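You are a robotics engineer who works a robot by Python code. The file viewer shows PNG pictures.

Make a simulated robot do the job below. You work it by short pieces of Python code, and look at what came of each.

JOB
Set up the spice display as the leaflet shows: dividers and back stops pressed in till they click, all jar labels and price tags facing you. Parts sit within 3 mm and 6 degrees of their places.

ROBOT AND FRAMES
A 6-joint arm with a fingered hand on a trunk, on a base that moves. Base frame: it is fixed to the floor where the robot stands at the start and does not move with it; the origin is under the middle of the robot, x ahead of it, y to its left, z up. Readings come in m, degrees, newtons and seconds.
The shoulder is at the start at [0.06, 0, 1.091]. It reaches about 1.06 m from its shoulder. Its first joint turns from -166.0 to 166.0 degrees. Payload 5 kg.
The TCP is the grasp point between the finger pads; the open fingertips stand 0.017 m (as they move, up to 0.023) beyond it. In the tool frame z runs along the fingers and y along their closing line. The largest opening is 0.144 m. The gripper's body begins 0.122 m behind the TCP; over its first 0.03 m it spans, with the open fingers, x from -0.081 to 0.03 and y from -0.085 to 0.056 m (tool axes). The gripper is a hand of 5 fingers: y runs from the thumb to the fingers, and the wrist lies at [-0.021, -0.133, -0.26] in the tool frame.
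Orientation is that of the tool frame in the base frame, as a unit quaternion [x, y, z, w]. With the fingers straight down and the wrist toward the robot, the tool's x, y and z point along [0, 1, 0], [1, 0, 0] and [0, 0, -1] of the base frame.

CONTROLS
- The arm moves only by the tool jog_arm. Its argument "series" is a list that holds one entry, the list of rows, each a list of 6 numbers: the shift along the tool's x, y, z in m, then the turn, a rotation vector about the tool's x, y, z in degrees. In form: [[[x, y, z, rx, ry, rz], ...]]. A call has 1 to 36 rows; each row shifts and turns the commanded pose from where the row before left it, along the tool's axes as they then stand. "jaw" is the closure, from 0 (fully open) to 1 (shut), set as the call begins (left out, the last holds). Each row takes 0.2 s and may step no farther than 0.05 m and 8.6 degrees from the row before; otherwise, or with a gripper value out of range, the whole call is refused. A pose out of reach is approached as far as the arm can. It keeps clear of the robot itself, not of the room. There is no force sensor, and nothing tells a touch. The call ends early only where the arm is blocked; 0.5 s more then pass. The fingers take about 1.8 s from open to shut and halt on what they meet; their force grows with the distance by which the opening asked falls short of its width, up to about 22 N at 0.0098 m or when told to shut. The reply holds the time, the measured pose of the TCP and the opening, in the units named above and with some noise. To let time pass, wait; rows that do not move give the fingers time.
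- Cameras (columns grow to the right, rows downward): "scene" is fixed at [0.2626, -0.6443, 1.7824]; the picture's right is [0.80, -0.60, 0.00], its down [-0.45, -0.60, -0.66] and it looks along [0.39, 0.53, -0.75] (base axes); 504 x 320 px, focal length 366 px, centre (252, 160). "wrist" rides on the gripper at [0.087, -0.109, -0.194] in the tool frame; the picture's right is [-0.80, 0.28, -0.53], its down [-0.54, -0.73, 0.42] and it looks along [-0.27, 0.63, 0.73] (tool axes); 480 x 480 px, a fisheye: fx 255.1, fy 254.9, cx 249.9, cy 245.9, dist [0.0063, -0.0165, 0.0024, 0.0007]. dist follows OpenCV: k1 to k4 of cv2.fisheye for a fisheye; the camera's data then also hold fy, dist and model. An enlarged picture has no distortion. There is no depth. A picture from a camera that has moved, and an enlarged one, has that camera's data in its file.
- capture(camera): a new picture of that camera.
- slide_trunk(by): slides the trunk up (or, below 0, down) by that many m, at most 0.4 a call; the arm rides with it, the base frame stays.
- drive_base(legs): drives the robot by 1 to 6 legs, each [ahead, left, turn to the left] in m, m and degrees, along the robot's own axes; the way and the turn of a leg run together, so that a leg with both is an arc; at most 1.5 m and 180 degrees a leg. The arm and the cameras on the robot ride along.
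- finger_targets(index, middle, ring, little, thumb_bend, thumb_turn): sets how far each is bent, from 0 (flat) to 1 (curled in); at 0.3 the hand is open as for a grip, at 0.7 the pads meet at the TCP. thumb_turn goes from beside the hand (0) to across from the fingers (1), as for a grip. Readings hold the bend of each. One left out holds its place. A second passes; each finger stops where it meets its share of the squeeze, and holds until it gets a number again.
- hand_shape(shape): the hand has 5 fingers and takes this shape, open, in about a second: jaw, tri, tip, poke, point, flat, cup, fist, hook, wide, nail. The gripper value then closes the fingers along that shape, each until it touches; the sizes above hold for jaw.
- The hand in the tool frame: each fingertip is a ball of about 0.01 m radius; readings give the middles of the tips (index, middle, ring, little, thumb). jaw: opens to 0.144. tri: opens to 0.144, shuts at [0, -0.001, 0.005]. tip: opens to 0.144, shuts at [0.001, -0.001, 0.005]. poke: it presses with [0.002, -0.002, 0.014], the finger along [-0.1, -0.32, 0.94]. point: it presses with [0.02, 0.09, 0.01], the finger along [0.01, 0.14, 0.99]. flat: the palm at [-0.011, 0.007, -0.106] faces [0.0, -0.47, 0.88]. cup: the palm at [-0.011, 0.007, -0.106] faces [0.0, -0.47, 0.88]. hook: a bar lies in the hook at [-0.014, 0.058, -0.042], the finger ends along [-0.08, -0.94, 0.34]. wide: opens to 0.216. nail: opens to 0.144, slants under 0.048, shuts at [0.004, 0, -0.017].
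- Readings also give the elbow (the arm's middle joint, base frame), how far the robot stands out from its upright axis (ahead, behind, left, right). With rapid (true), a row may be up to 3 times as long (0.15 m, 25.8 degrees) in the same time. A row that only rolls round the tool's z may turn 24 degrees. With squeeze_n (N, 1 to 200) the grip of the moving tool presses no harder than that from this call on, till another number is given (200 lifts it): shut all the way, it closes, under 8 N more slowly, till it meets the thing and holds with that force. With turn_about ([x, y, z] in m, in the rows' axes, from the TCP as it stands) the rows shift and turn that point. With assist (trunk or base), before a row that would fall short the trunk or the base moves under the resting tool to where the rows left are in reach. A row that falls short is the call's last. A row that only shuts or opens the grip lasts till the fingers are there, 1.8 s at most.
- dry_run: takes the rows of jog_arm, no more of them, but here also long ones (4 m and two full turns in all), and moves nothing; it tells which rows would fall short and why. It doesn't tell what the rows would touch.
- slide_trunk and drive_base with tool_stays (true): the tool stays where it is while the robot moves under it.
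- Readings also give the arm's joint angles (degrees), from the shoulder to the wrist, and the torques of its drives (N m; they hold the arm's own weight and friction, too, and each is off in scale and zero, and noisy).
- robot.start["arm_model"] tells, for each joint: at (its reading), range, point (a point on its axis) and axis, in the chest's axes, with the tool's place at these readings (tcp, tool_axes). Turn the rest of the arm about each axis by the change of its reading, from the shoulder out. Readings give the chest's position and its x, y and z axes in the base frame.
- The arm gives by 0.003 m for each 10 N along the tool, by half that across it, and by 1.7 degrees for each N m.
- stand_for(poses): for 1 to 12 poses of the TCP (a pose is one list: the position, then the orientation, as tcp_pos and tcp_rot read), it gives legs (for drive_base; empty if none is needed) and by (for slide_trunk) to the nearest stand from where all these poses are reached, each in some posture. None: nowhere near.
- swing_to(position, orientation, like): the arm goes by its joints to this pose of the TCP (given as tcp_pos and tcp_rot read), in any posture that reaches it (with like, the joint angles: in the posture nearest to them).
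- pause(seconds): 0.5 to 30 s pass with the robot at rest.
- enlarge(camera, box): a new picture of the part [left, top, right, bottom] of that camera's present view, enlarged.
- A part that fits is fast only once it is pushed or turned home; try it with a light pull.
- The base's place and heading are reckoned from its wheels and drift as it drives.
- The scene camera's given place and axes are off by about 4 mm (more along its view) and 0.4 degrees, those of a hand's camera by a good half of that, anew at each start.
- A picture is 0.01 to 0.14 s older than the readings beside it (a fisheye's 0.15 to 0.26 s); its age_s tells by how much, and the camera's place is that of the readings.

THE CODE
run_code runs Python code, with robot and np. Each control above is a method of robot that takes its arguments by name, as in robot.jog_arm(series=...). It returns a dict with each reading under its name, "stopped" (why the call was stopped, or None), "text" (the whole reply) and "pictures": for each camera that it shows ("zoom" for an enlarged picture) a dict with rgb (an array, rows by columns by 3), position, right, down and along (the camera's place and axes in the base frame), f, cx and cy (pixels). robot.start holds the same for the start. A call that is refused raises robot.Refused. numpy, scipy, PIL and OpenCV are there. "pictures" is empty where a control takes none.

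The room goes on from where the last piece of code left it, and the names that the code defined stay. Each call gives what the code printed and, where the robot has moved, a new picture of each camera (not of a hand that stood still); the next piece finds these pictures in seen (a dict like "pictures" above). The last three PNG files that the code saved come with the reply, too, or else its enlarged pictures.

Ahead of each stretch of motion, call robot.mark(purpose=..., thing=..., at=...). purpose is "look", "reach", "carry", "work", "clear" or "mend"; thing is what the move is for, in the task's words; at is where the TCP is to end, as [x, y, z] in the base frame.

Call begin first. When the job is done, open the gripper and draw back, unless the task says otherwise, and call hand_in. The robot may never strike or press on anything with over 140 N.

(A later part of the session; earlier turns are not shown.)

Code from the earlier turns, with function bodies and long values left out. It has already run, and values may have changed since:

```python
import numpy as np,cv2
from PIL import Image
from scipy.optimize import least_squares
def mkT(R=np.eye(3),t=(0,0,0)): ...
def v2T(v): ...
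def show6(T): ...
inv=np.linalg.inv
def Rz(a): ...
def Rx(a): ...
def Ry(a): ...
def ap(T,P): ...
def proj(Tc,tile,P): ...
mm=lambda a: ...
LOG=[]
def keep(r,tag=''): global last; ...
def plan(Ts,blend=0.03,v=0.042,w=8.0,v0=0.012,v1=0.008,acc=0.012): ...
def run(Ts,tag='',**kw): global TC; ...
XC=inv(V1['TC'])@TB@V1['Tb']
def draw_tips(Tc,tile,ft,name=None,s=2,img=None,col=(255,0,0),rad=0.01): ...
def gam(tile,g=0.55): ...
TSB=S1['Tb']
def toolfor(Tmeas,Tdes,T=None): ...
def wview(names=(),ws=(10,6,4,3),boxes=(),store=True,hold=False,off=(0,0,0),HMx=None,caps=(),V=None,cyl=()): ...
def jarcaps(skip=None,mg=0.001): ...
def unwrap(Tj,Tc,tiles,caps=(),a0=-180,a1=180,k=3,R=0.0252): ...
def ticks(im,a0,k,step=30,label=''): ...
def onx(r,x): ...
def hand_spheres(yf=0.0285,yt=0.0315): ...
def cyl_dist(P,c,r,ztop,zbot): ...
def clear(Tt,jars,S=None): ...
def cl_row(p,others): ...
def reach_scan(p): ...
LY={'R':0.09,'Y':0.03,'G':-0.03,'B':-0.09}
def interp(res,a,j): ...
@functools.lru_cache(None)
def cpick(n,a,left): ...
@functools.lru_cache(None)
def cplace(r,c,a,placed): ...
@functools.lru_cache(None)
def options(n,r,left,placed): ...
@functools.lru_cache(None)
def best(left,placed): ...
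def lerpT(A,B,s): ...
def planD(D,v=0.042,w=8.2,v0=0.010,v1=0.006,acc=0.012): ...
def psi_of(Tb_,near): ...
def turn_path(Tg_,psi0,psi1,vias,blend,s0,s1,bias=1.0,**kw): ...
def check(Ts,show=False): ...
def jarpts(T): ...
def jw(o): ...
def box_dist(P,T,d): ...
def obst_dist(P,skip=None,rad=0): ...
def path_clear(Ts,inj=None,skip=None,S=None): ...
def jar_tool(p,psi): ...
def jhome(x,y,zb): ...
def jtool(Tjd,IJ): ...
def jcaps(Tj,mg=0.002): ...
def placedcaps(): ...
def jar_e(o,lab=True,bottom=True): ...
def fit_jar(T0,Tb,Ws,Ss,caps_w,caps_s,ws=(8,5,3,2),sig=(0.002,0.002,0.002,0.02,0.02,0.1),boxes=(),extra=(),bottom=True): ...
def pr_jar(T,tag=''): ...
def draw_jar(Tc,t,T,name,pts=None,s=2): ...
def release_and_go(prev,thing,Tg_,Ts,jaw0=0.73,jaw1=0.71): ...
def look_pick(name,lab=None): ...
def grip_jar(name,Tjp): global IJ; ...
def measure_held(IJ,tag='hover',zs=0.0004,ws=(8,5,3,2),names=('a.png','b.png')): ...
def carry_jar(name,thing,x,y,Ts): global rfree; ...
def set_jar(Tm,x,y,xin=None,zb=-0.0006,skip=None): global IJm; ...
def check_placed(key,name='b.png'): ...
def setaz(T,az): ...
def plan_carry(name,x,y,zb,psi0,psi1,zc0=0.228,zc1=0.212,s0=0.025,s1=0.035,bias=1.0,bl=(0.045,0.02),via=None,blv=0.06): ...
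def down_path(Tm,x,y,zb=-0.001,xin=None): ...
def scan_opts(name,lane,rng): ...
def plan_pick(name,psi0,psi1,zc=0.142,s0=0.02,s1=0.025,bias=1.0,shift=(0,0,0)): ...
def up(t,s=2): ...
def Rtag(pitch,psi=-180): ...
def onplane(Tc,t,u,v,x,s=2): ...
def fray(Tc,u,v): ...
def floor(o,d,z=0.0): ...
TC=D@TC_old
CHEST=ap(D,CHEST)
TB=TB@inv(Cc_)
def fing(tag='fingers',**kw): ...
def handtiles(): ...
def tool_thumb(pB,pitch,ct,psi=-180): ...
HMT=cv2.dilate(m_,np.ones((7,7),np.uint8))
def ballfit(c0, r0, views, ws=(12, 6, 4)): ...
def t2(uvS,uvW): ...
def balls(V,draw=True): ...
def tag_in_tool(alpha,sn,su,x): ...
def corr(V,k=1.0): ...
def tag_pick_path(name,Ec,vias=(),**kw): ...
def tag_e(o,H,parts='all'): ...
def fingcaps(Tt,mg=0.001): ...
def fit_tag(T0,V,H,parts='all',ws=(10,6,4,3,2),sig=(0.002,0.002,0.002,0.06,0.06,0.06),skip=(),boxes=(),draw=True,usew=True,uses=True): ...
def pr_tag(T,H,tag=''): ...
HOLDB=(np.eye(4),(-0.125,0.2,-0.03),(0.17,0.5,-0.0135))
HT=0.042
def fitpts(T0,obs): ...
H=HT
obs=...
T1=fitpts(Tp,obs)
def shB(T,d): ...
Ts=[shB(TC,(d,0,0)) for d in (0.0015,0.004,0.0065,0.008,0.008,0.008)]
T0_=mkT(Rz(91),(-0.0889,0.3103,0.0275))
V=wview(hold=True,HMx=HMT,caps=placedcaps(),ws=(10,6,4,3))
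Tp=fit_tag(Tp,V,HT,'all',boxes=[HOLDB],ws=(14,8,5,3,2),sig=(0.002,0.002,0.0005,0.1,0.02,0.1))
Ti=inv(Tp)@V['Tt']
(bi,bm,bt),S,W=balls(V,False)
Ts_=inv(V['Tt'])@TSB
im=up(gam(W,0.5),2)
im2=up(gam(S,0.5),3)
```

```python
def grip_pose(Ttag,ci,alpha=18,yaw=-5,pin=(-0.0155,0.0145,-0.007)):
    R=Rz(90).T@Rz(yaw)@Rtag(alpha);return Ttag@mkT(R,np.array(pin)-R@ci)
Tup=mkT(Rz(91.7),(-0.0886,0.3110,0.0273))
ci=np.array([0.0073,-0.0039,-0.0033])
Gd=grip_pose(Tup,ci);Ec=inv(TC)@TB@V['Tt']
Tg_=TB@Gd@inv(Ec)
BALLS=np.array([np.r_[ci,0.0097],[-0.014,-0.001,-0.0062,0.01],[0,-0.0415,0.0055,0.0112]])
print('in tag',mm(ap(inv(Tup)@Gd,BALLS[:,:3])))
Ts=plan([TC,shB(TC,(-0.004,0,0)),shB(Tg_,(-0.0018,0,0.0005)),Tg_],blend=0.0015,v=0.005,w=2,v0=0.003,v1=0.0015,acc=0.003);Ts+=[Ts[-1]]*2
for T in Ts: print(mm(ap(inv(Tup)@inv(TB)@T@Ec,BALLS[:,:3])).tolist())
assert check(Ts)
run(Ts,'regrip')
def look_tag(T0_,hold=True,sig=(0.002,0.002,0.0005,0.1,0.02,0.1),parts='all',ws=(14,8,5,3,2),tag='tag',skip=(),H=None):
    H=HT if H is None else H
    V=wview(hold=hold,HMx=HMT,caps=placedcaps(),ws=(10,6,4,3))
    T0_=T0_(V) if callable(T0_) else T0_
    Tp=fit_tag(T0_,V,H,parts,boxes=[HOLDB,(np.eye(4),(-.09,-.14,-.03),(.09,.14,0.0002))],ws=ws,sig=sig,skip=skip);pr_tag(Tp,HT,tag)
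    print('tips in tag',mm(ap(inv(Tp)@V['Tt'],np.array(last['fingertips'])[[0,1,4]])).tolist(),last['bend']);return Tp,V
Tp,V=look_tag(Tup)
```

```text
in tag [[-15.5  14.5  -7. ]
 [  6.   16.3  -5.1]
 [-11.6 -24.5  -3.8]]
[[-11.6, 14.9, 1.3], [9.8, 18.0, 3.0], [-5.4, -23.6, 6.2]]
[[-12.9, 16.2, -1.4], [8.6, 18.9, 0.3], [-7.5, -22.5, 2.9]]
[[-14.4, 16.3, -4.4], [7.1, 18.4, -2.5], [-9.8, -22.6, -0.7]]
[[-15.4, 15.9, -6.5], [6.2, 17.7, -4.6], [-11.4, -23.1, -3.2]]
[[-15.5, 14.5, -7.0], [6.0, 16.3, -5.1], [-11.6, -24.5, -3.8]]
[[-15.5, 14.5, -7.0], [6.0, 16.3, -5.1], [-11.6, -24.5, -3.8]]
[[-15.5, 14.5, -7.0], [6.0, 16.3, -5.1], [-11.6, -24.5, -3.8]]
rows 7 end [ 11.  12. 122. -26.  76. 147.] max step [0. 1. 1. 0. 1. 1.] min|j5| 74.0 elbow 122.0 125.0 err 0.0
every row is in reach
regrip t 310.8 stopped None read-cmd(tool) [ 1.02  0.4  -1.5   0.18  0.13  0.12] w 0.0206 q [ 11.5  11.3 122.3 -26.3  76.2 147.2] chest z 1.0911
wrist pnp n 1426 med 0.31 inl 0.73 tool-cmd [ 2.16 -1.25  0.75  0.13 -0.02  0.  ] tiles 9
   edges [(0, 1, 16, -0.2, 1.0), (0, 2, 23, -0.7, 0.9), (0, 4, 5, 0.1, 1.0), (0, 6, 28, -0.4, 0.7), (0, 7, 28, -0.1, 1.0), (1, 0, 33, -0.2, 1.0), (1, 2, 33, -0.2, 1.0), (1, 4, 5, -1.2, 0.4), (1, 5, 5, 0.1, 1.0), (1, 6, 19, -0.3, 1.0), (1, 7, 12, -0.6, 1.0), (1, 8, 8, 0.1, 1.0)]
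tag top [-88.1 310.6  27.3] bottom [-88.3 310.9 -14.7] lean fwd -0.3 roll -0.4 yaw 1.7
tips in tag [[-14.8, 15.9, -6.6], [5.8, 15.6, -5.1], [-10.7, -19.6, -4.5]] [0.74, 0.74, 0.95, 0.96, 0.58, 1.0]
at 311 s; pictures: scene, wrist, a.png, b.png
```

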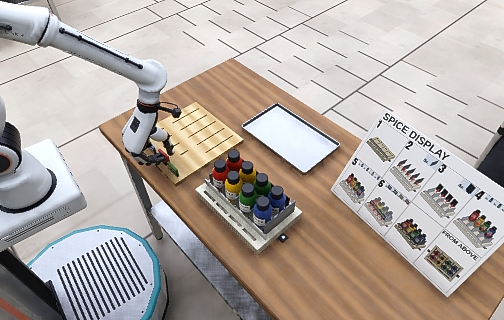

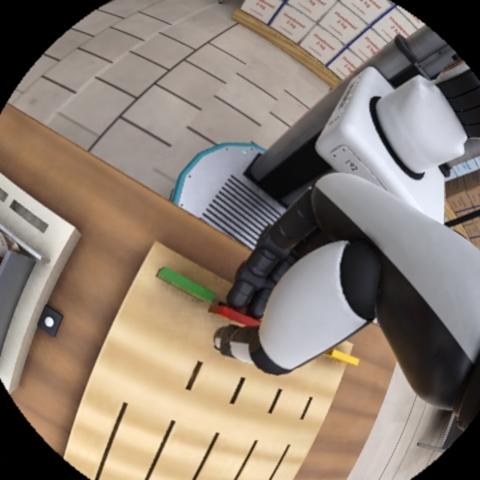

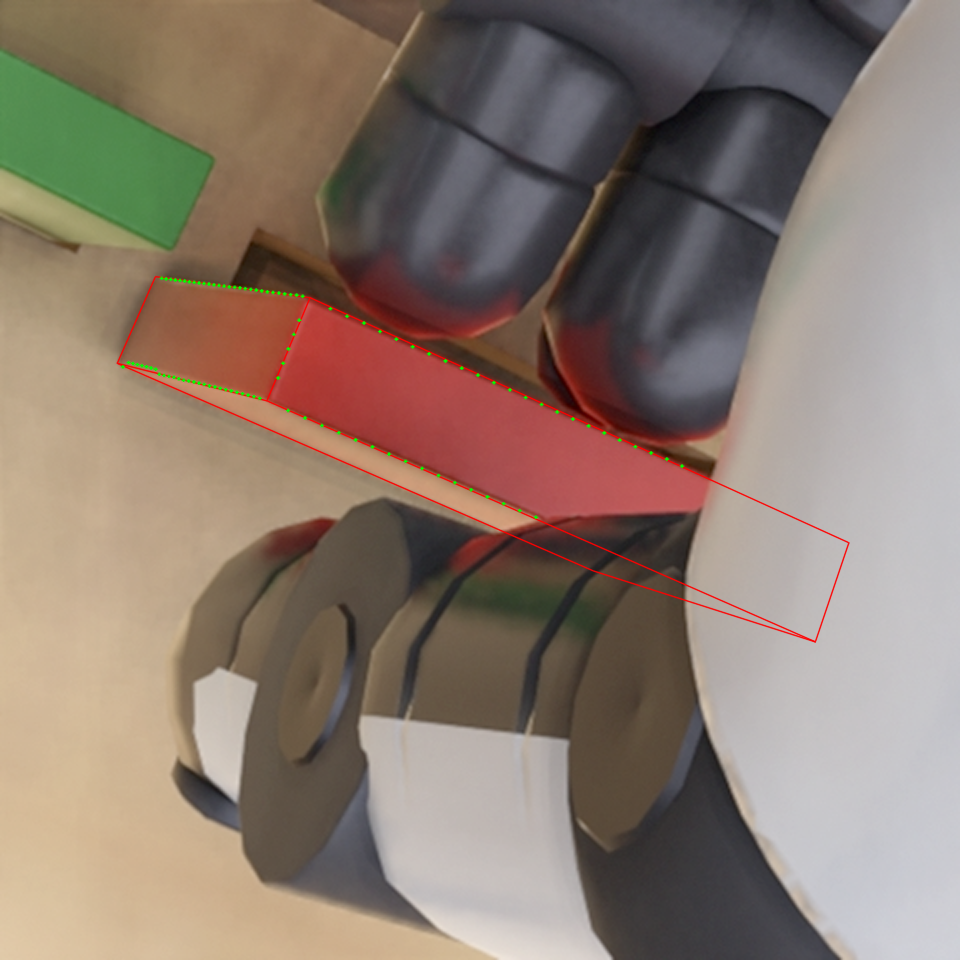

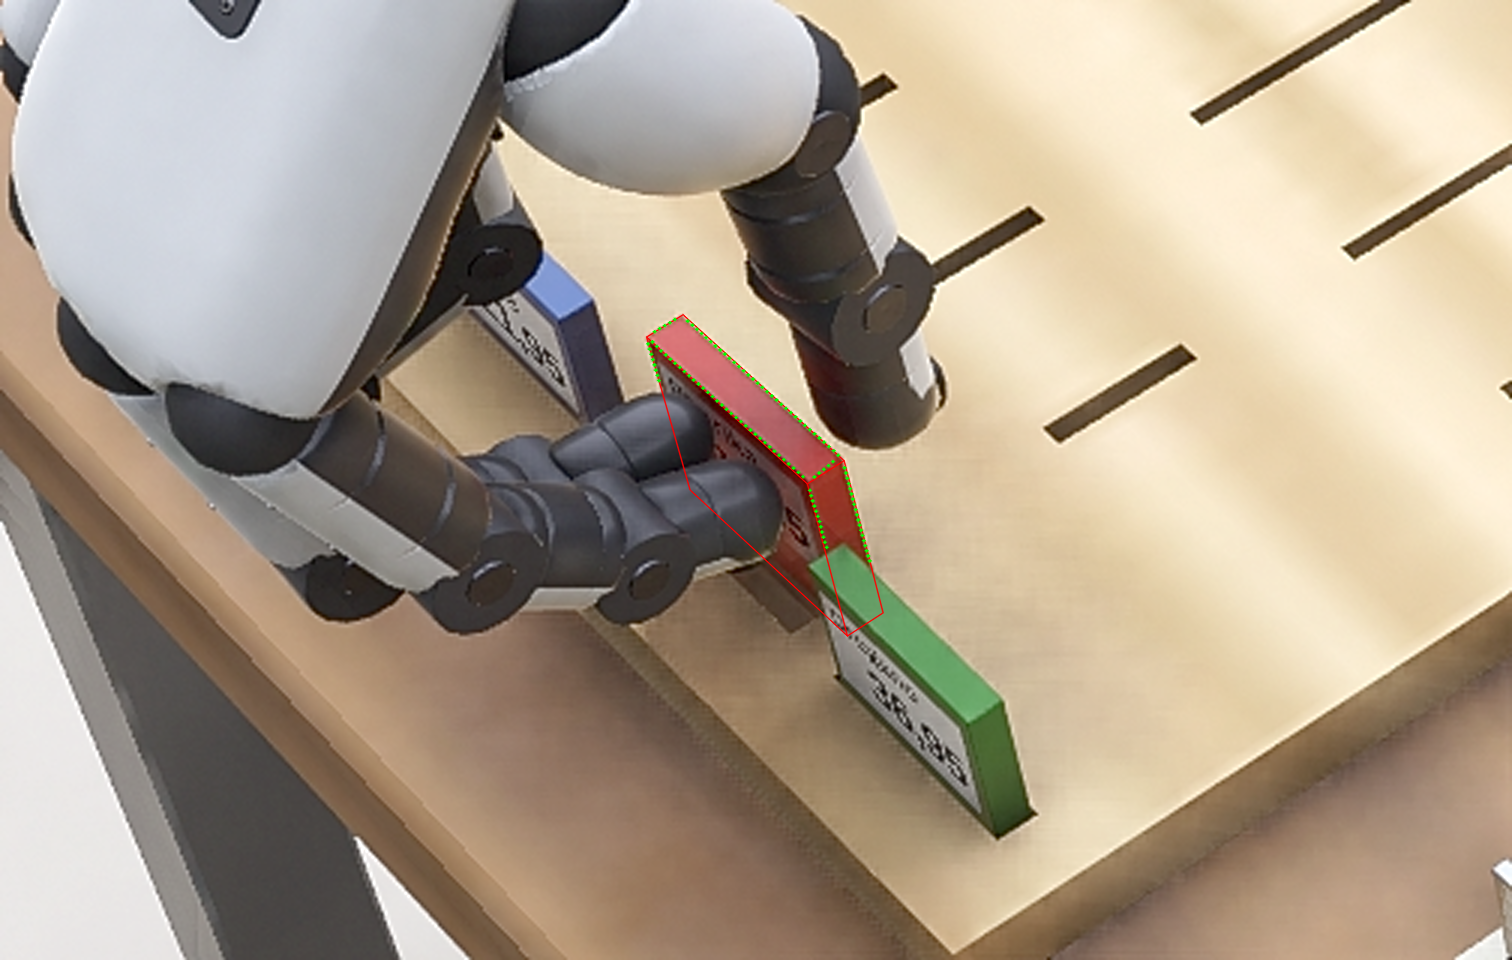

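```python
print(LOG[-1][0],last['t'],last['fingertips'])
r=fing(thumb_bend=0.68)
run([TC,TC],'settle');print(last['bend'],last['fingertips'])
Tp,V=look_tag(Tp)
```

```text
regrip 310.8 [[0.007, -0.0024, -0.0034], [-0.0136, -0.0014, -0.0054], [-0.0346, -0.01, -0.0791], [-0.0514, -0.0115, -0.0885], [-0.0002, -0.0362, 0.0058]]
fingers t 312.1 None w 0.0097 [0.73, 0.74, 0.95, 0.96, 0.69, 1.0] [[7.8, -1.1, -1.0], [-14.2, 1.0, -4.0], [-34.6, -10.0, -79.1], [-51.4, -11.5, -88.5], [1.4, -23.9, 5.6]]
settle t 312.6 stopped None read-cmd(tool) [ 0.56  1.33 -2.44  0.5   0.14  0.12] w 0.01 q [ 11.5  11.1 122.3 -26.3  76.2 147.2] chest z 1.0911
[0.73, 0.74, 0.95, 0.96, 0.69, 1.0] [[0.0078, -0.0011, -0.001], [-0.0135, -0.0003, -0.0041], [-0.0346, -0.01, -0.0791], [-0.0514, -0.0115, -0.0885], [0.0014, -0.0239, 0.0056]]
wrist pnp n 1444 med 0.32 inl 0.72 tool-cmd [ 2.22 -1.64 -0.25  0.3   0.05 -0.07] tiles 9
   edges [(0, 1, 2, 1.5, 0.5), (0, 2, 3, -0.5, 0.7), (0, 3, 5, -0.1, 1.0), (0, 4, 2, -0.9, 0.5), (0, 6, 23, -0.4, 0.5), (0, 7, 6, 0.6, 0.7), (1, 0, 13, -0.5, 0.7), (1, 1, 11, -1.7, 0.0), (1, 2, 15, -0.7, 0.7), (1, 5, 5, -0.7, 1.0), (1, 6, 11, -1.2, 0.3), (1, 7, 8, -1.3, 0.1), (1, 8, 7, 0.8, 0.6)]
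tag top [-88.5 312.   27.4] bottom [-92.8 310.3 -14.3] lean fwd -6.0 roll 1.7 yaw 6.0
tips in tag [[-15.4, 16.2, -10.5], [5.8, 14.9, -7.1], [-13.0, -8.0, -7.0]] [0.73, 0.74, 0.95, 0.96, 0.69, 1.0]
at 313 s; pictures: scene, wrist, a.png, b.png
```

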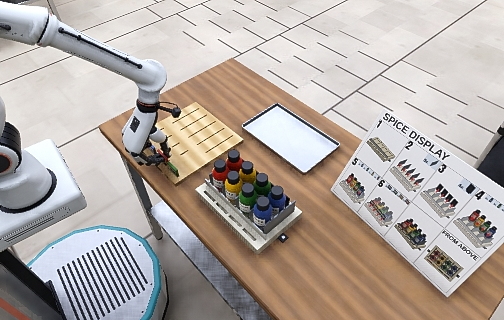

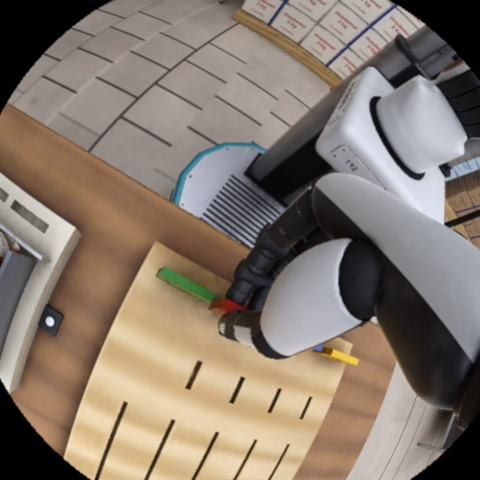

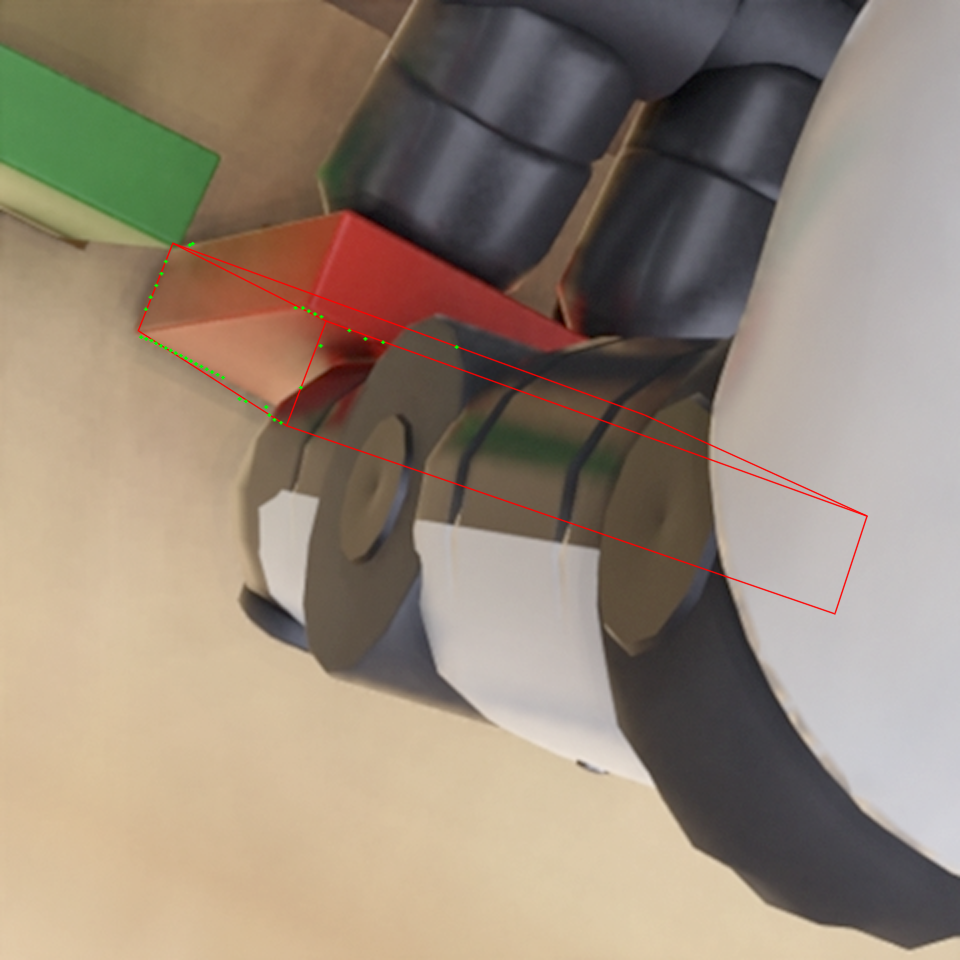

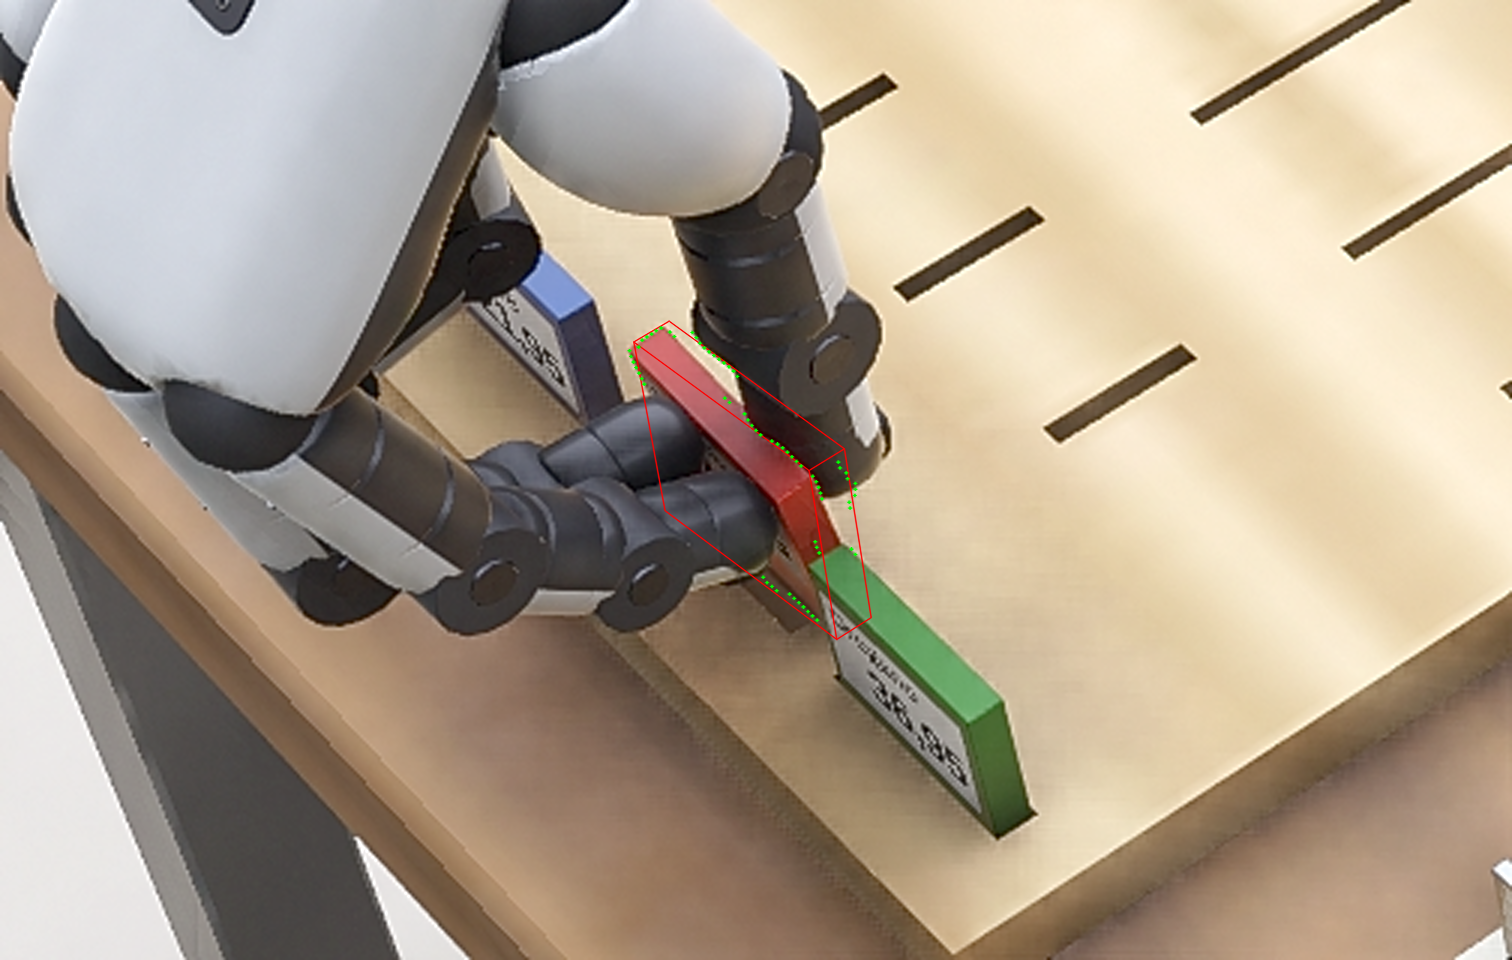

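```python
import inspect
H=HT
T0=mkT(Rz(90)@Rx(-9),[-0.095,0.311,0.028])
obs=[(V['Tb'],V['Wg'],2,[-.025,.004,0],(347,210)),(V['Tb'],V['Wg'],2,[-.025,-.004,0],(310,305)),(V['Tb'],V['Wg'],2,[-.025,-.004,-H],(140,333)),
(TSB,V['Sg'],3,[-.025,.004,0],(779,497)),(TSB,V['Sg'],3,[-.025,-.004,0],(813,475)),(TSB,V['Sg'],3,[.025,-.004,0],(665,328)),(TSB,V['Sg'],3,[.025,.004,0],(632,350))]
T1=fitpts(T0,obs);pr_tag(T1,HT,'pts')
Tp=fit_tag(T1,V,HT,'all',boxes=[HOLDB],ws=(6,4,3,2));pr_tag(Tp,HT,'edges')
print('tips in tag',mm(ap(inv(Tp)@V['Tt'],np.array(last['fingertips'])[[0,1,4]])).tolist(),last['bend'])
print(HOLDB)
```

```text
res [ 3.  -0.  -2.9  3.2 -3.8 -1.5 -2.6  5.6  0.5  2.5 -1.6 -5.1 -5.3 -2.9]
pts top [-93.6 310.1  28.3] bottom [-89.5 310.6 -13.5] lean fwd 5.6 roll -0.8 yaw -1.0
   edges [(0, 0, 8, -0.1, 1.0), (0, 1, 4, -0.4, 0.8), (0, 2, 9, -0.4, 1.0), (0, 3, 1, -0.3, 1.0), (0, 4, 5, -0.4, 0.6), (0, 6, 28, 0.2, 1.0), (0, 7, 26, 0.2, 1.0), (1, 0, 26, -0.2, 0.9), (1, 2, 17, -0.3, 0.9), (1, 4, 5, 0.0, 1.0), (1, 5, 5, -0.2, 1.0), (1, 6, 13, -0.3, 1.0), (1, 7, 13, -0.1, 1.0), (1, 8, 7, -0.2, 1.0)]
edges top [-93.6 310.1  27.7] bottom [-89.4 310.6 -14. ] lean fwd 5.8 roll -0.8 yaw -1.0
tips in tag [[-15.9, 10.9, -7.4], [5.5, 11.5, -4.9], [-10.4, -13.0, -8.9]] [0.73, 0.74, 0.95, 0.96, 0.69, 1.0]
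(array([[1., 0., 0., 0.],
       [0., 1., 0., 0.],
       [0., 0., 1., 0.],
       [0., 0., 0., 1.]]), (-0.125, 0.2, -0.03), (0.17, 0.5, -0.0135))
at 313 s; pictures: a.png, b.png
```

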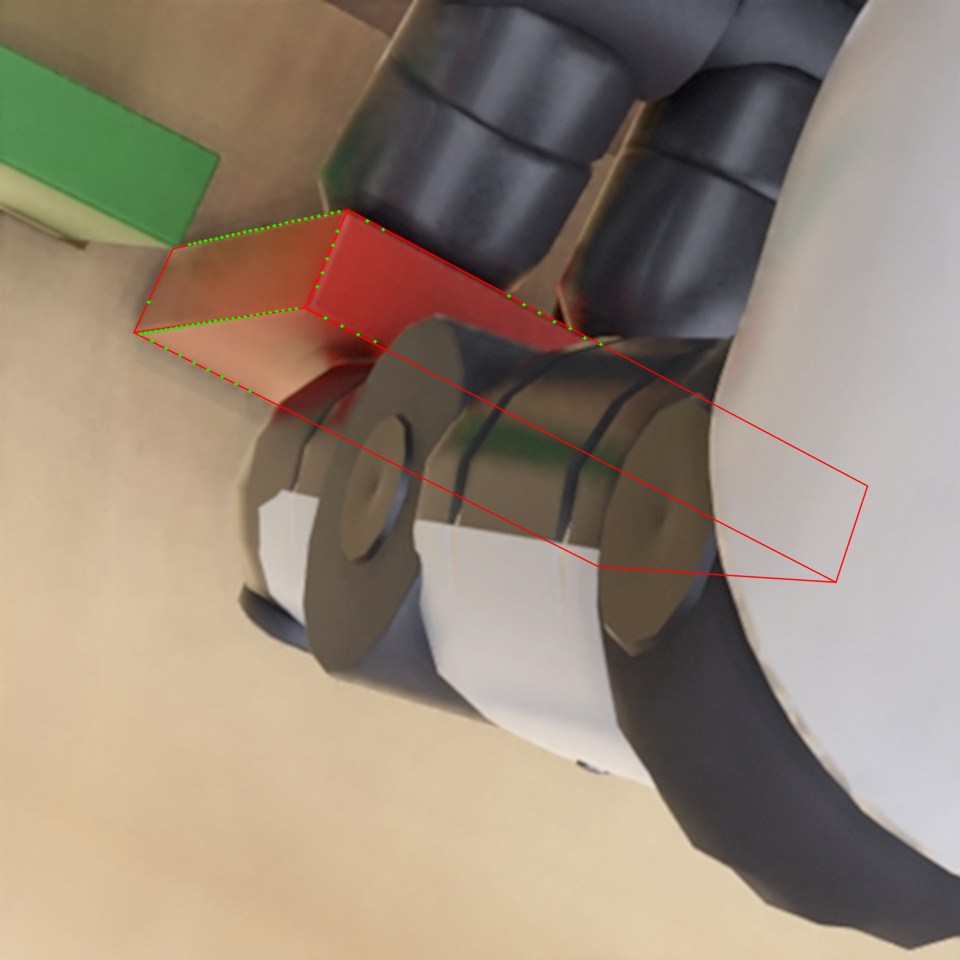

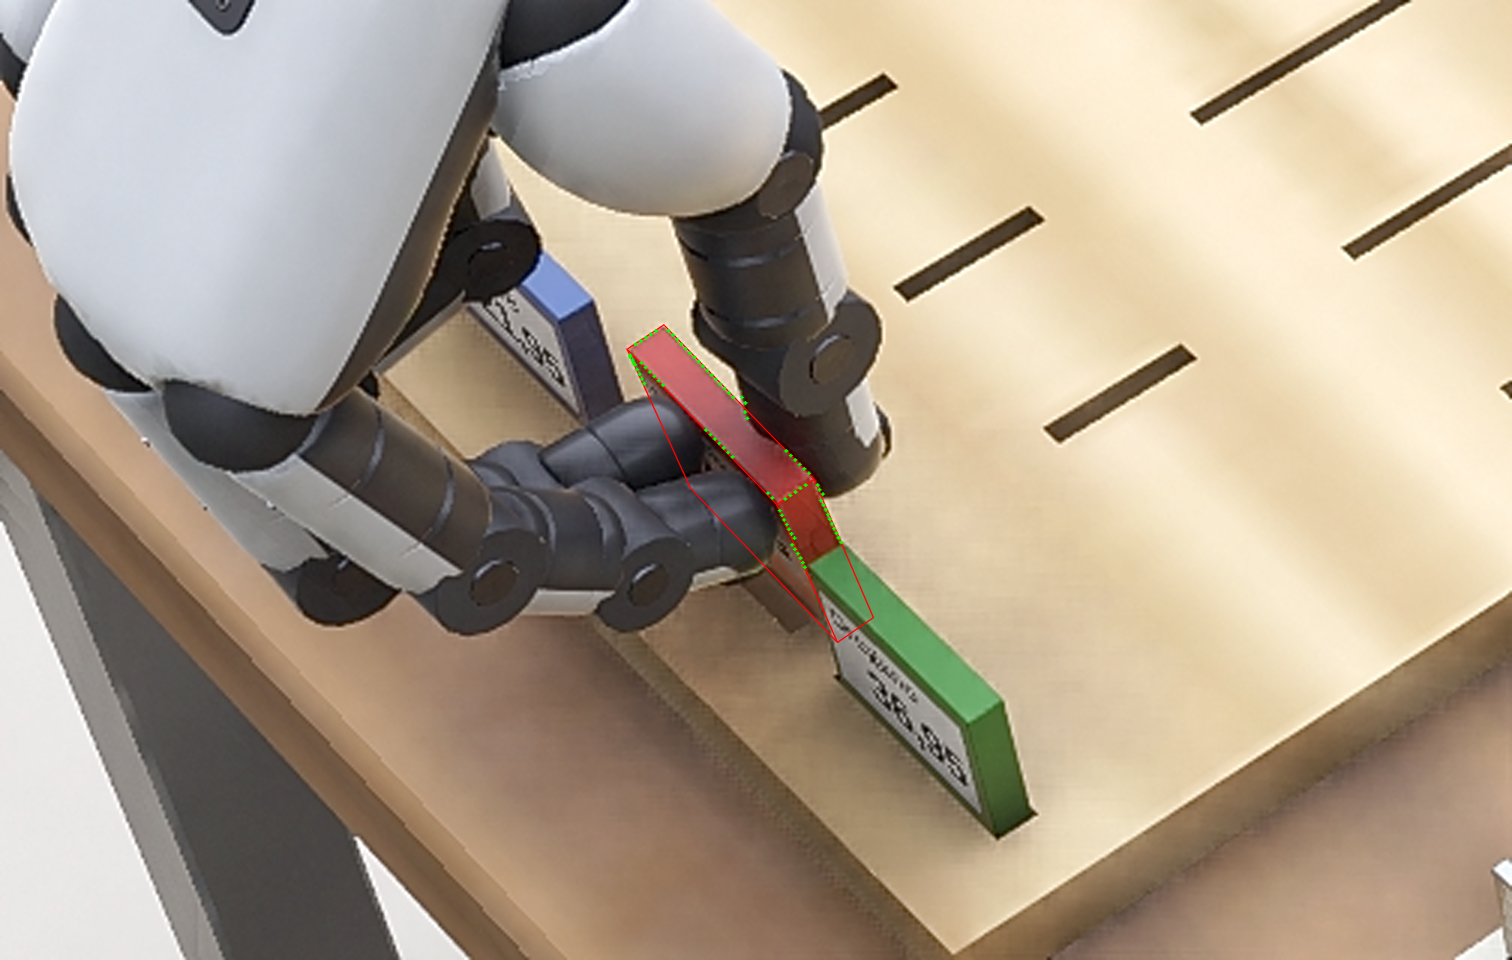

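```python
Tt=V['Tt'];print('hand pitch',np.degrees(np.arcsin(Tt[0,2])).round(1))
IN0=inv(Tt)@Tp;rfree0=last
Tl=shB(TC,[0,-0.002,0.022])
robot.mark(purpose='carry',thing='red price tag',at=(TB@np.r_[-0.085,0.09,0.04,1])[:3].tolist())
Ts=[shB(TC,[0,0,0.003]),shB(TC,[0,0,0.009]),shB(TC,[0,-0.001,0.017]),Tl,Tl,Tl]
run(Ts,'lift')
Tp,V=look_tag(lambda V:V['Tt']@IN0,sig=(0.002,0.002,0.002,0.1,0.05,0.1),ws=(10,6,4,3,2))
IN1=inv(V['Tt'])@Tp;print('in-hand change',show6(inv(IN0)@IN1))
```

```text
hand pitch 18.4
lift t 314.0 stopped None read-cmd(tool) [0.8  1.34 0.08 0.43 0.04 0.05] w 0.0101 q [ 11.7   9.1 121.3 -27.6  80.1 145.3] chest z 1.091
wrist pnp n 1839 med 0.3 inl 0.73 tool-cmd [ 1.49 -1.11  0.5   0.2  -0.06 -0.06] tiles 11
   edges [(0, 0, 10, -1.2, 0.1), (0, 1, 5, -0.7, 0.8), (0, 2, 9, -0.4, 1.0), (0, 3, 5, 0.2, 1.0), (0, 4, 5, -0.1, 1.0), (0, 6, 28, -0.0, 1.0), (0, 7, 27, -0.1, 1.0), (1, 0, 24, -0.2, 0.9), (1, 1, 14, -1.2, 0.0), (1, 2, 17, -0.3, 0.9), (1, 4, 5, 0.4, 0.8), (1, 5, 5, -0.1, 1.0), (1, 6, 28, -0.2, 1.0), (1, 7, 26, -0.2, 1.0), (1, 8, 7, -0.1, 1.0)]
tag top [-93.8 308.6  48. ] bottom [-89.  309.2   6.3] lean fwd 6.5 roll -1.1 yaw -3.4
tips in tag [[-16.5, 11.5, -6.7], [5.2, 11.8, -3.9], [-7.8, -12.6, -9.0]] [0.73, 0.74, 0.95, 0.96, 0.69, 1.0]
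in-hand change [-0.19  0.03 -0.82 -0.89  0.05 -2.4 ]
at 314 s; pictures: scene, wrist, a.png, b.png
```

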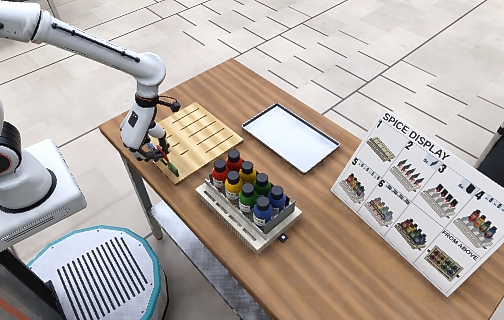

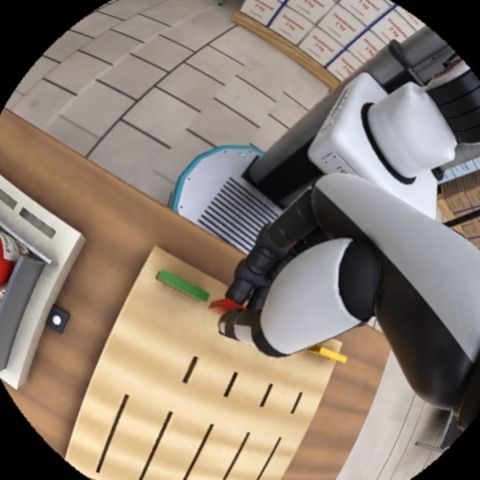

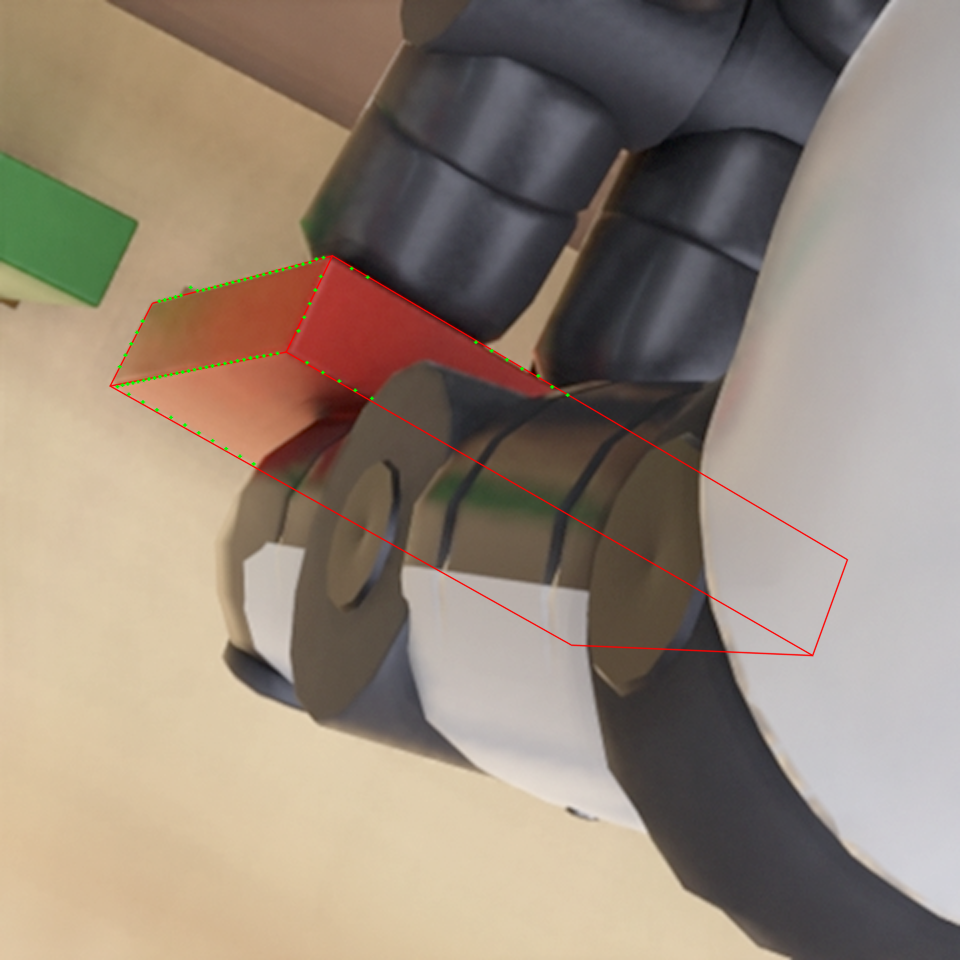

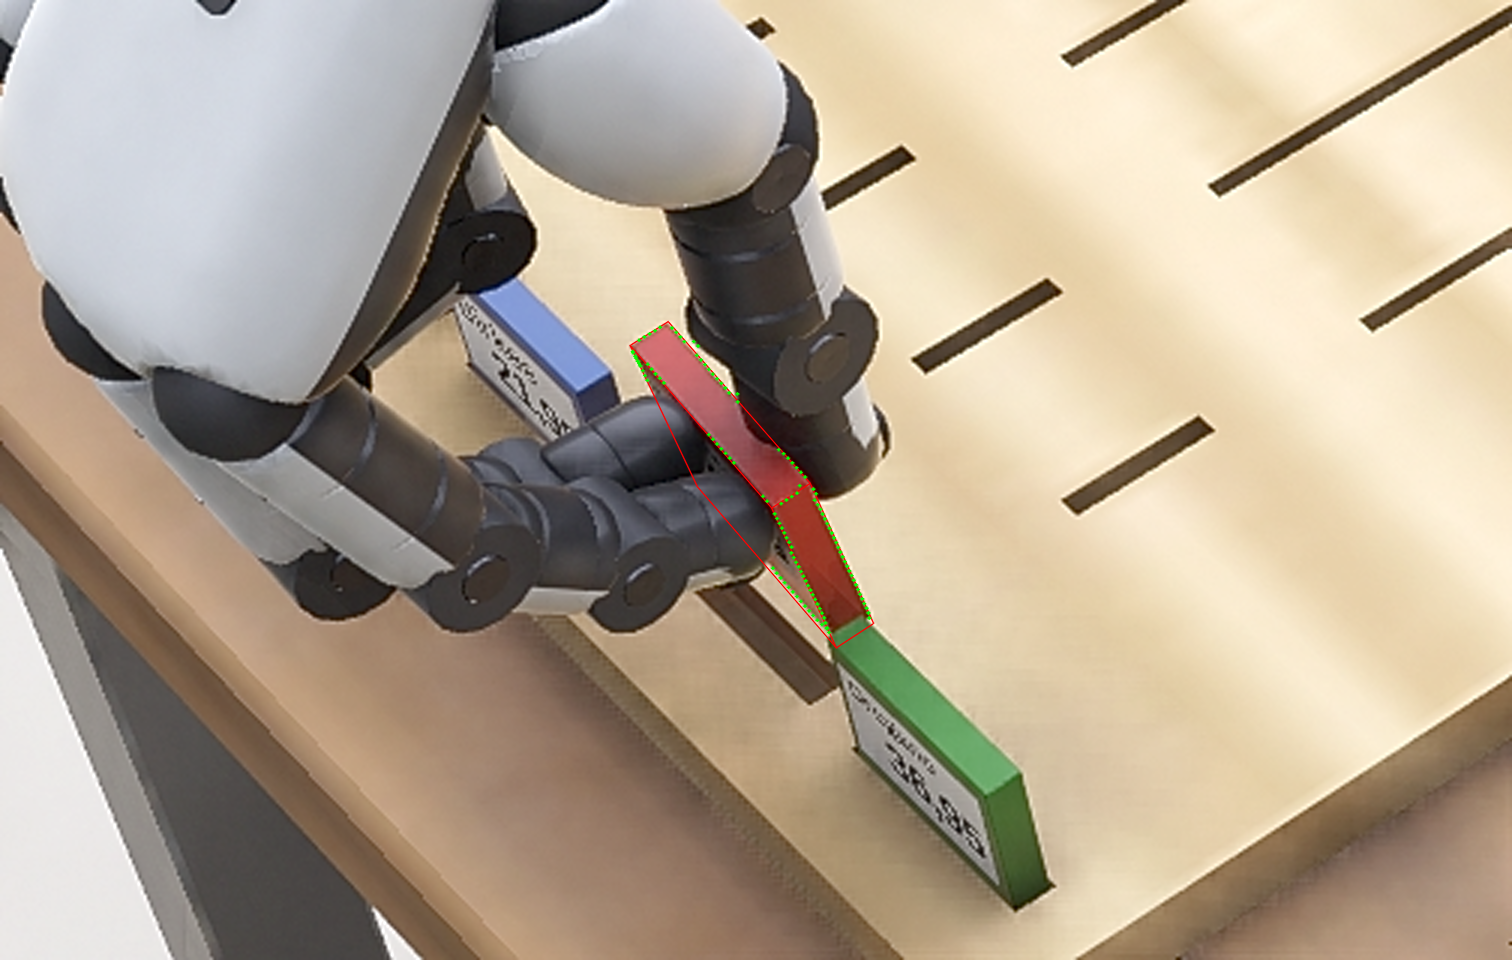

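```python
def tagpose(bot,phi,yaw=0,roll=0):
    R=Rz(90)@Rz(yaw)@Ry(roll)@Rx(-phi);return mkT(R,np.array(bot)+R@[0,0,HT])
def hand_clear(Tt,Ttag=None):
    out=[]
    for a,b,q in fingcaps(Tt,mg=0):
        P=np.linspace(a,b,8);d,k=obst_dist(P,None,q)
        rl=np.hypot(np.clip(-0.0535-P[:,0],0,None),np.clip(P[:,2]-0.0237,0,None))-q
        out.append((d,k,round(rl.min()*1000,1) if (abs(P[:,1])<0.14).any() else 99))
    return min(o[:2] for o in out),min(o[2] for o in out)
Th=tagpose([-0.0760,LY[0] if not isinstance(LY,dict) else LY['R'],0.006],7);pr_tag(Th,HT,'hover')
Tgoal=toolfor(Tp,Th);Ec=inv(TC)@TB@V['Tt']
Tmid=shB(Tgoal,[-0.014,0.05,0.022]);Tup=shB(TC,[0,-0.004,0.024])
Ts=plan([TC,Tup,Tmid,Tgoal],blend=0.02,v=0.036,v0=0.012,v1=0.006,acc=0.010)+[Tgoal,Tgoal]
for T in Ts:
    Tt_=inv(TB)@T@Ec;Tg=Tt_@IN1;print(mm(ap(Tg,[0,0,-HT])).round(0),hand_clear(Tt_))
check(Ts)
```

```text
hover top [-81.1  90.   47.7] bottom [-76.  90.   6.] lean fwd 7.0 roll 0.0 yaw 0.0
[-89. 307.  18.] ((27, 'tG'), 99)
[-89. 294.  30.] ((36, 'tG'), 99)
[-89. 268.  30.] ((36, 'tG'), 99)
[-89. 235.  29.] ((36, 'tG'), 99)
[-90. 200.  29.] ((43, 'tG'), 99)
[-90. 168.  28.] ((42, 'D1'), 99)
[-89. 141.  26.] ((27, 'D1'), np.float64(34.2))
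[-85. 121.  20.] ((14, 'pRf'), np.float64(26.4))
[-81. 106.  13.] ((6, 'pRf'), np.float64(18.7))
[-78.  96.   9.] ((3, 'pRf'), np.float64(13.3))
[-76.  90.   6.] ((1, 'pRf'), np.float64(10.2))
[-76.  90.   6.] ((1, 'pRf'), np.float64(10.2))
[-76.  90.   6.] ((1, 'pRf'), np.float64(10.2))
rows 13 end [-19. 105. 122. -45. 164. 172.] max step [77. 50. 31. 34. 84. 27.] min|j5| 80.0 elbow 90.0 122.0 err 0.4772
every row is in reach
at 314 s; pictures: scene, wrist
```

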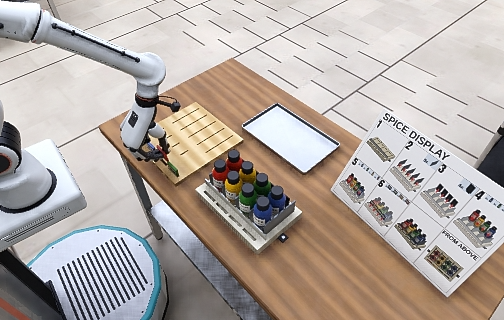

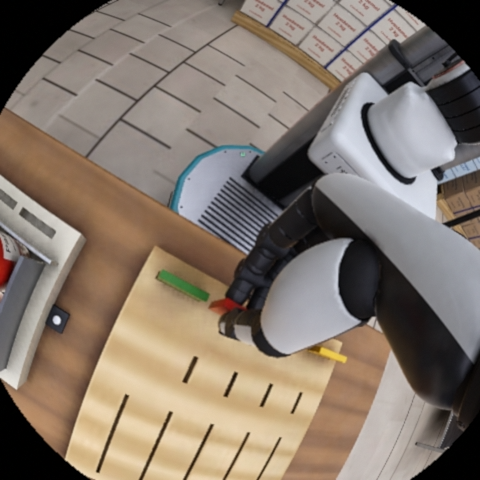

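```python
print(CHEST if 'CHEST' in globals() else None);print(last['chest position'],last['joint angles'])
print([ (k,np.round(v,3).tolist()) for k,v in last.items() if k.startswith('chest')])
Tt_=inv(TB)@Tgoal@Ec
for a,b,q in fingcaps(Tt_,mg=0)[6:]:
    print(mm(a),mm(b),q,obst_dist(np.linspace(a,b,8),None,q))
print(np.array(last['fingertips'])*1000)
out,S_,W_=balls(V);print([(mm(c),round(r*1000,1)) for c,r in out])
```

```text
[0.0522 0.2806 1.0905]
[0.0511, 0.281, 1.091] [11.7, 9.1, 0.0, 121.3, -27.6, 80.1, 145.3]
[('chest position', [0.051, 0.281, 1.091]), ('chest axes', [[1.0, -0.003, -0.001], [0.003, 1.0, -0.0], [0.001, 0.0, 1.0]])]
[-67.5  82.2  40.3] [-62.9  82.4  72.9] 0.0115 (3, 'pRf')
[-62.9  77.4  72.9] [-62.9  87.4  72.8] 0.0135 (1, 'pRf')
[-62.9  82.4  72.9] [-64.3  83.1 117.6] 0.0135 (1, 'pRf')
[-64.3  83.1 117.6] [-65.6  83.2 121.4] 0.017 (8, 'pRf')
[-76.8  83.5 138.7] [-77.9  86.7 154.1] 0.0245 (21, 'pRf')
[[  8.2   0.2  -0.9]
 [-13.5  -0.3  -4.1]
 [-34.6 -10.  -79.1]
 [-51.4 -11.5 -88.5]
 [ -0.4 -23.    6.1]]
ball [ 9.7  2.1 -3.8] r 11.2 [21, 30] 0.32
ball [-10.2   0.3  -7.3] r 9.5 [13, 25] 0.21
ball [  0.7 -22.7   6.9] r 10.8 [18, 24] 0.11
[(array([ 9.7,  2.1, -3.8]), np.float64(11.2)), (array([-10.2,   0.3,  -7.3]), np.float64(9.5)), (array([  0.7, -22.7,   6.9]), np.float64(10.8))]
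at 314 s; pictures: b.png, c.png
```

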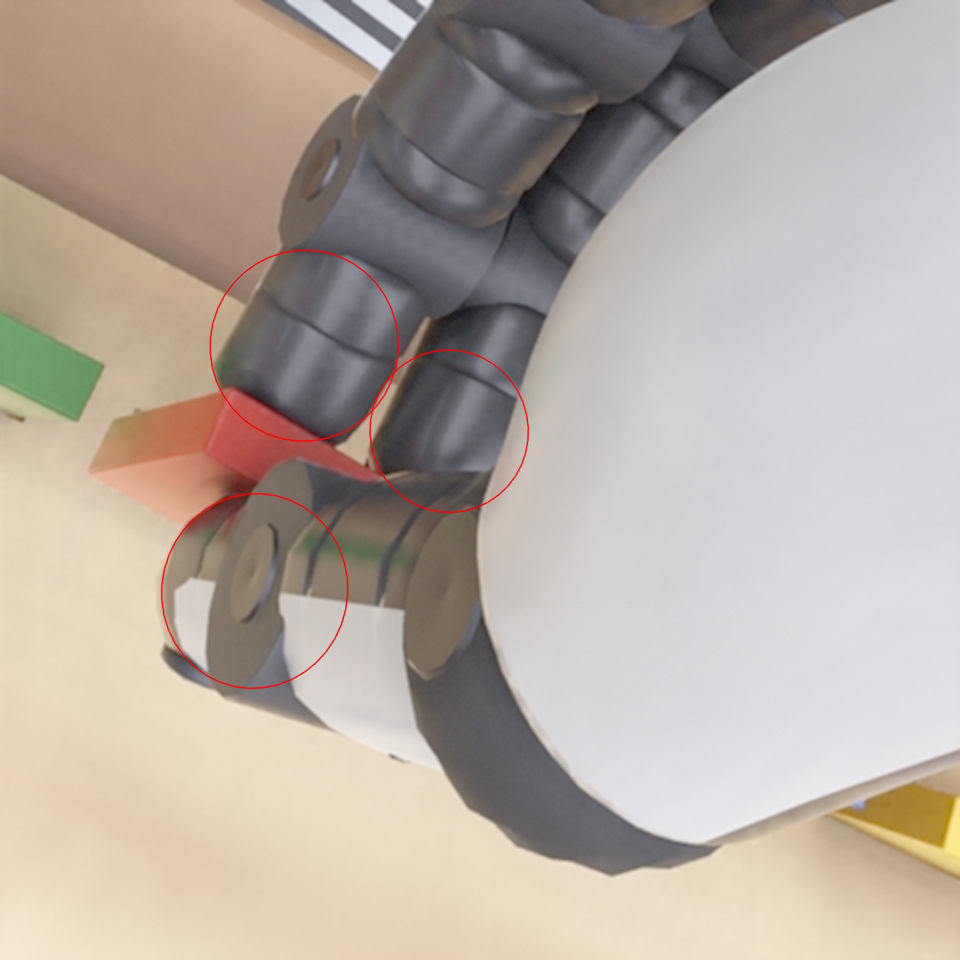

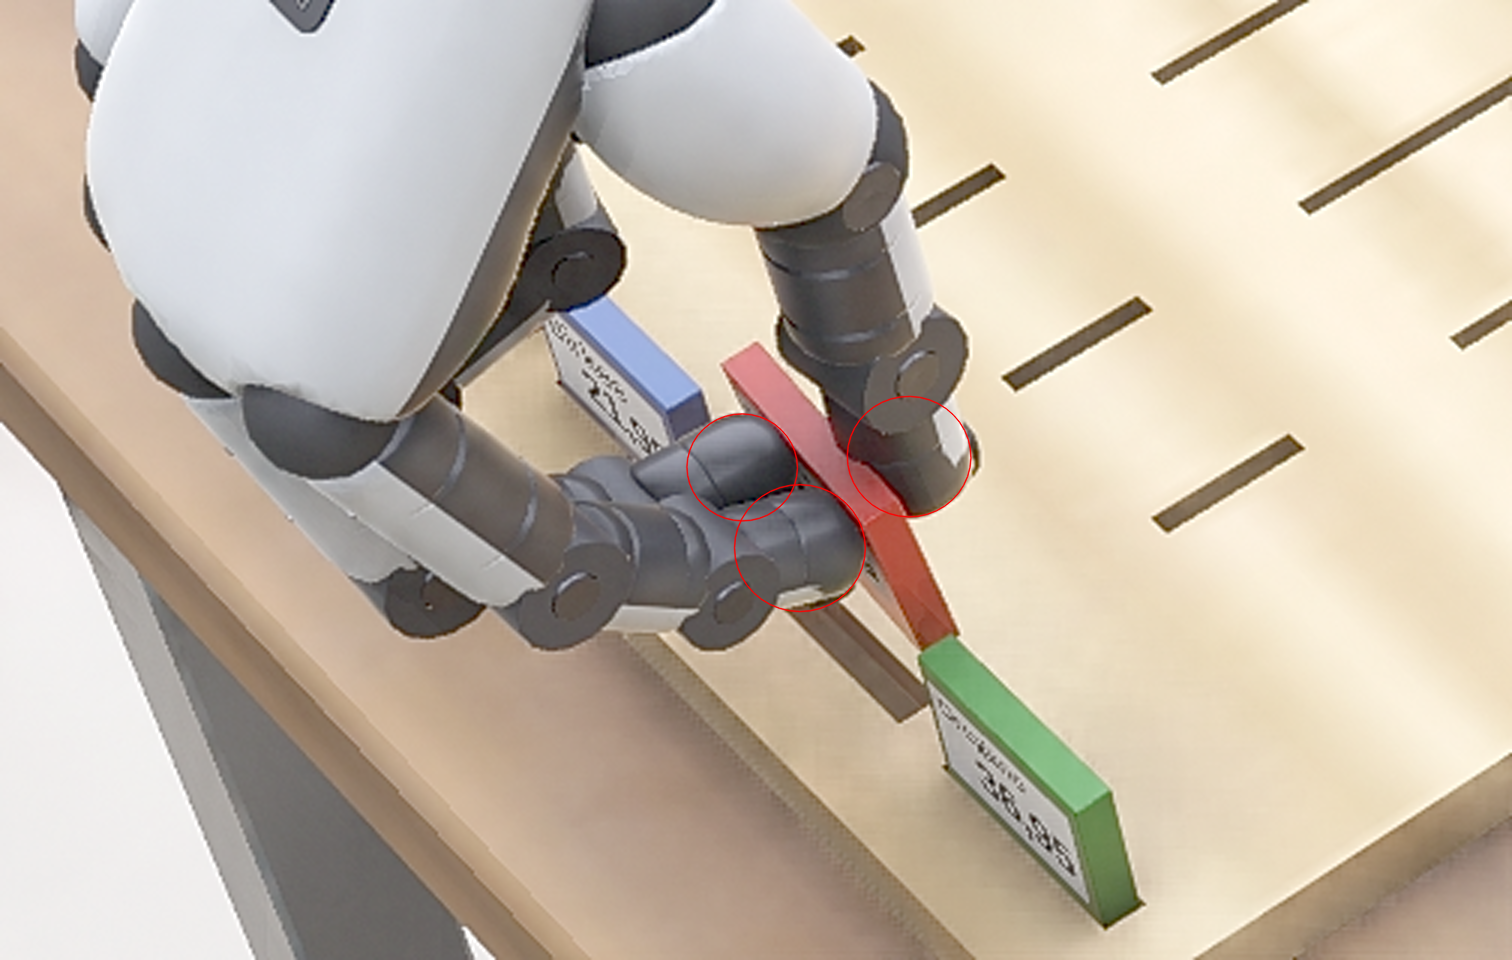

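```python
am=robot.start['arm_model'];print({k:v for k,v in am.items() if k!='joints'} if isinstance(am,dict) else am)
mine={'H','T0','obs','T1','Tt','Tl','Th','Tmid','Tup','Tg','out','S_','W_','src','f','a','b','q','T'}
import types,dis
def gl(co):
    s={i.argval for i in dis.get_instructions(co) if i.opname=='LOAD_GLOBAL'}
    for c in co.co_consts:
        if isinstance(c,types.CodeType): s|=gl(c)
    return s
for n_,f_ in list(globals().items()):
    if isinstance(f_,types.FunctionType) and f_.__globals__ is globals():
        u_=gl(f_.__code__)&mine
        if u_: print(n_,u_)
```

```text
{'at': [51.53, -19.48, 0.0, 127.61, 19.58, 61.82, -85.72], 'range': [[-164.0, 164.0], [-84.0, 118.0], [0.0, 0.0], [2.0, 147.0], [-164.0, 164.0], [-164.0, 164.0], [-172.0, 172.0]], 'point': [[0.0599, 0.0, -0.1714], [0.0599, 0.0, 0.0002], [0.0379, 0.0277, 0.1003], [0.0094, 0.0635, 0.3468], [0.0946, -0.0437, 0.3431], [0.2596, -0.2513, 0.2563], [0.3017, -0.2513, 0.2004]], 'axis': [[0.0001, 0.0, -1.0], [0.7829, 0.6221, 0.0001], [0.0, 0.0, 0.0], [0.7829, 0.6221, 0.0001], [0.5912, -0.7441, -0.3111], [0.9906, 0.0647, 0.1203], [0.6018, 0.0, -0.7986]], 'slides': [False, False, False, False, False, False, False], 'tcp': [0.3929, -0.23, -0.0039], 'tool_axes': [[0.0, 1.0, 0.0], [1.0, 0.0, 0.0], [0.0, 0.0, -1.0]]}
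fk {'T0'}
at 314 s; pictures: none, as the robot has not moved
```

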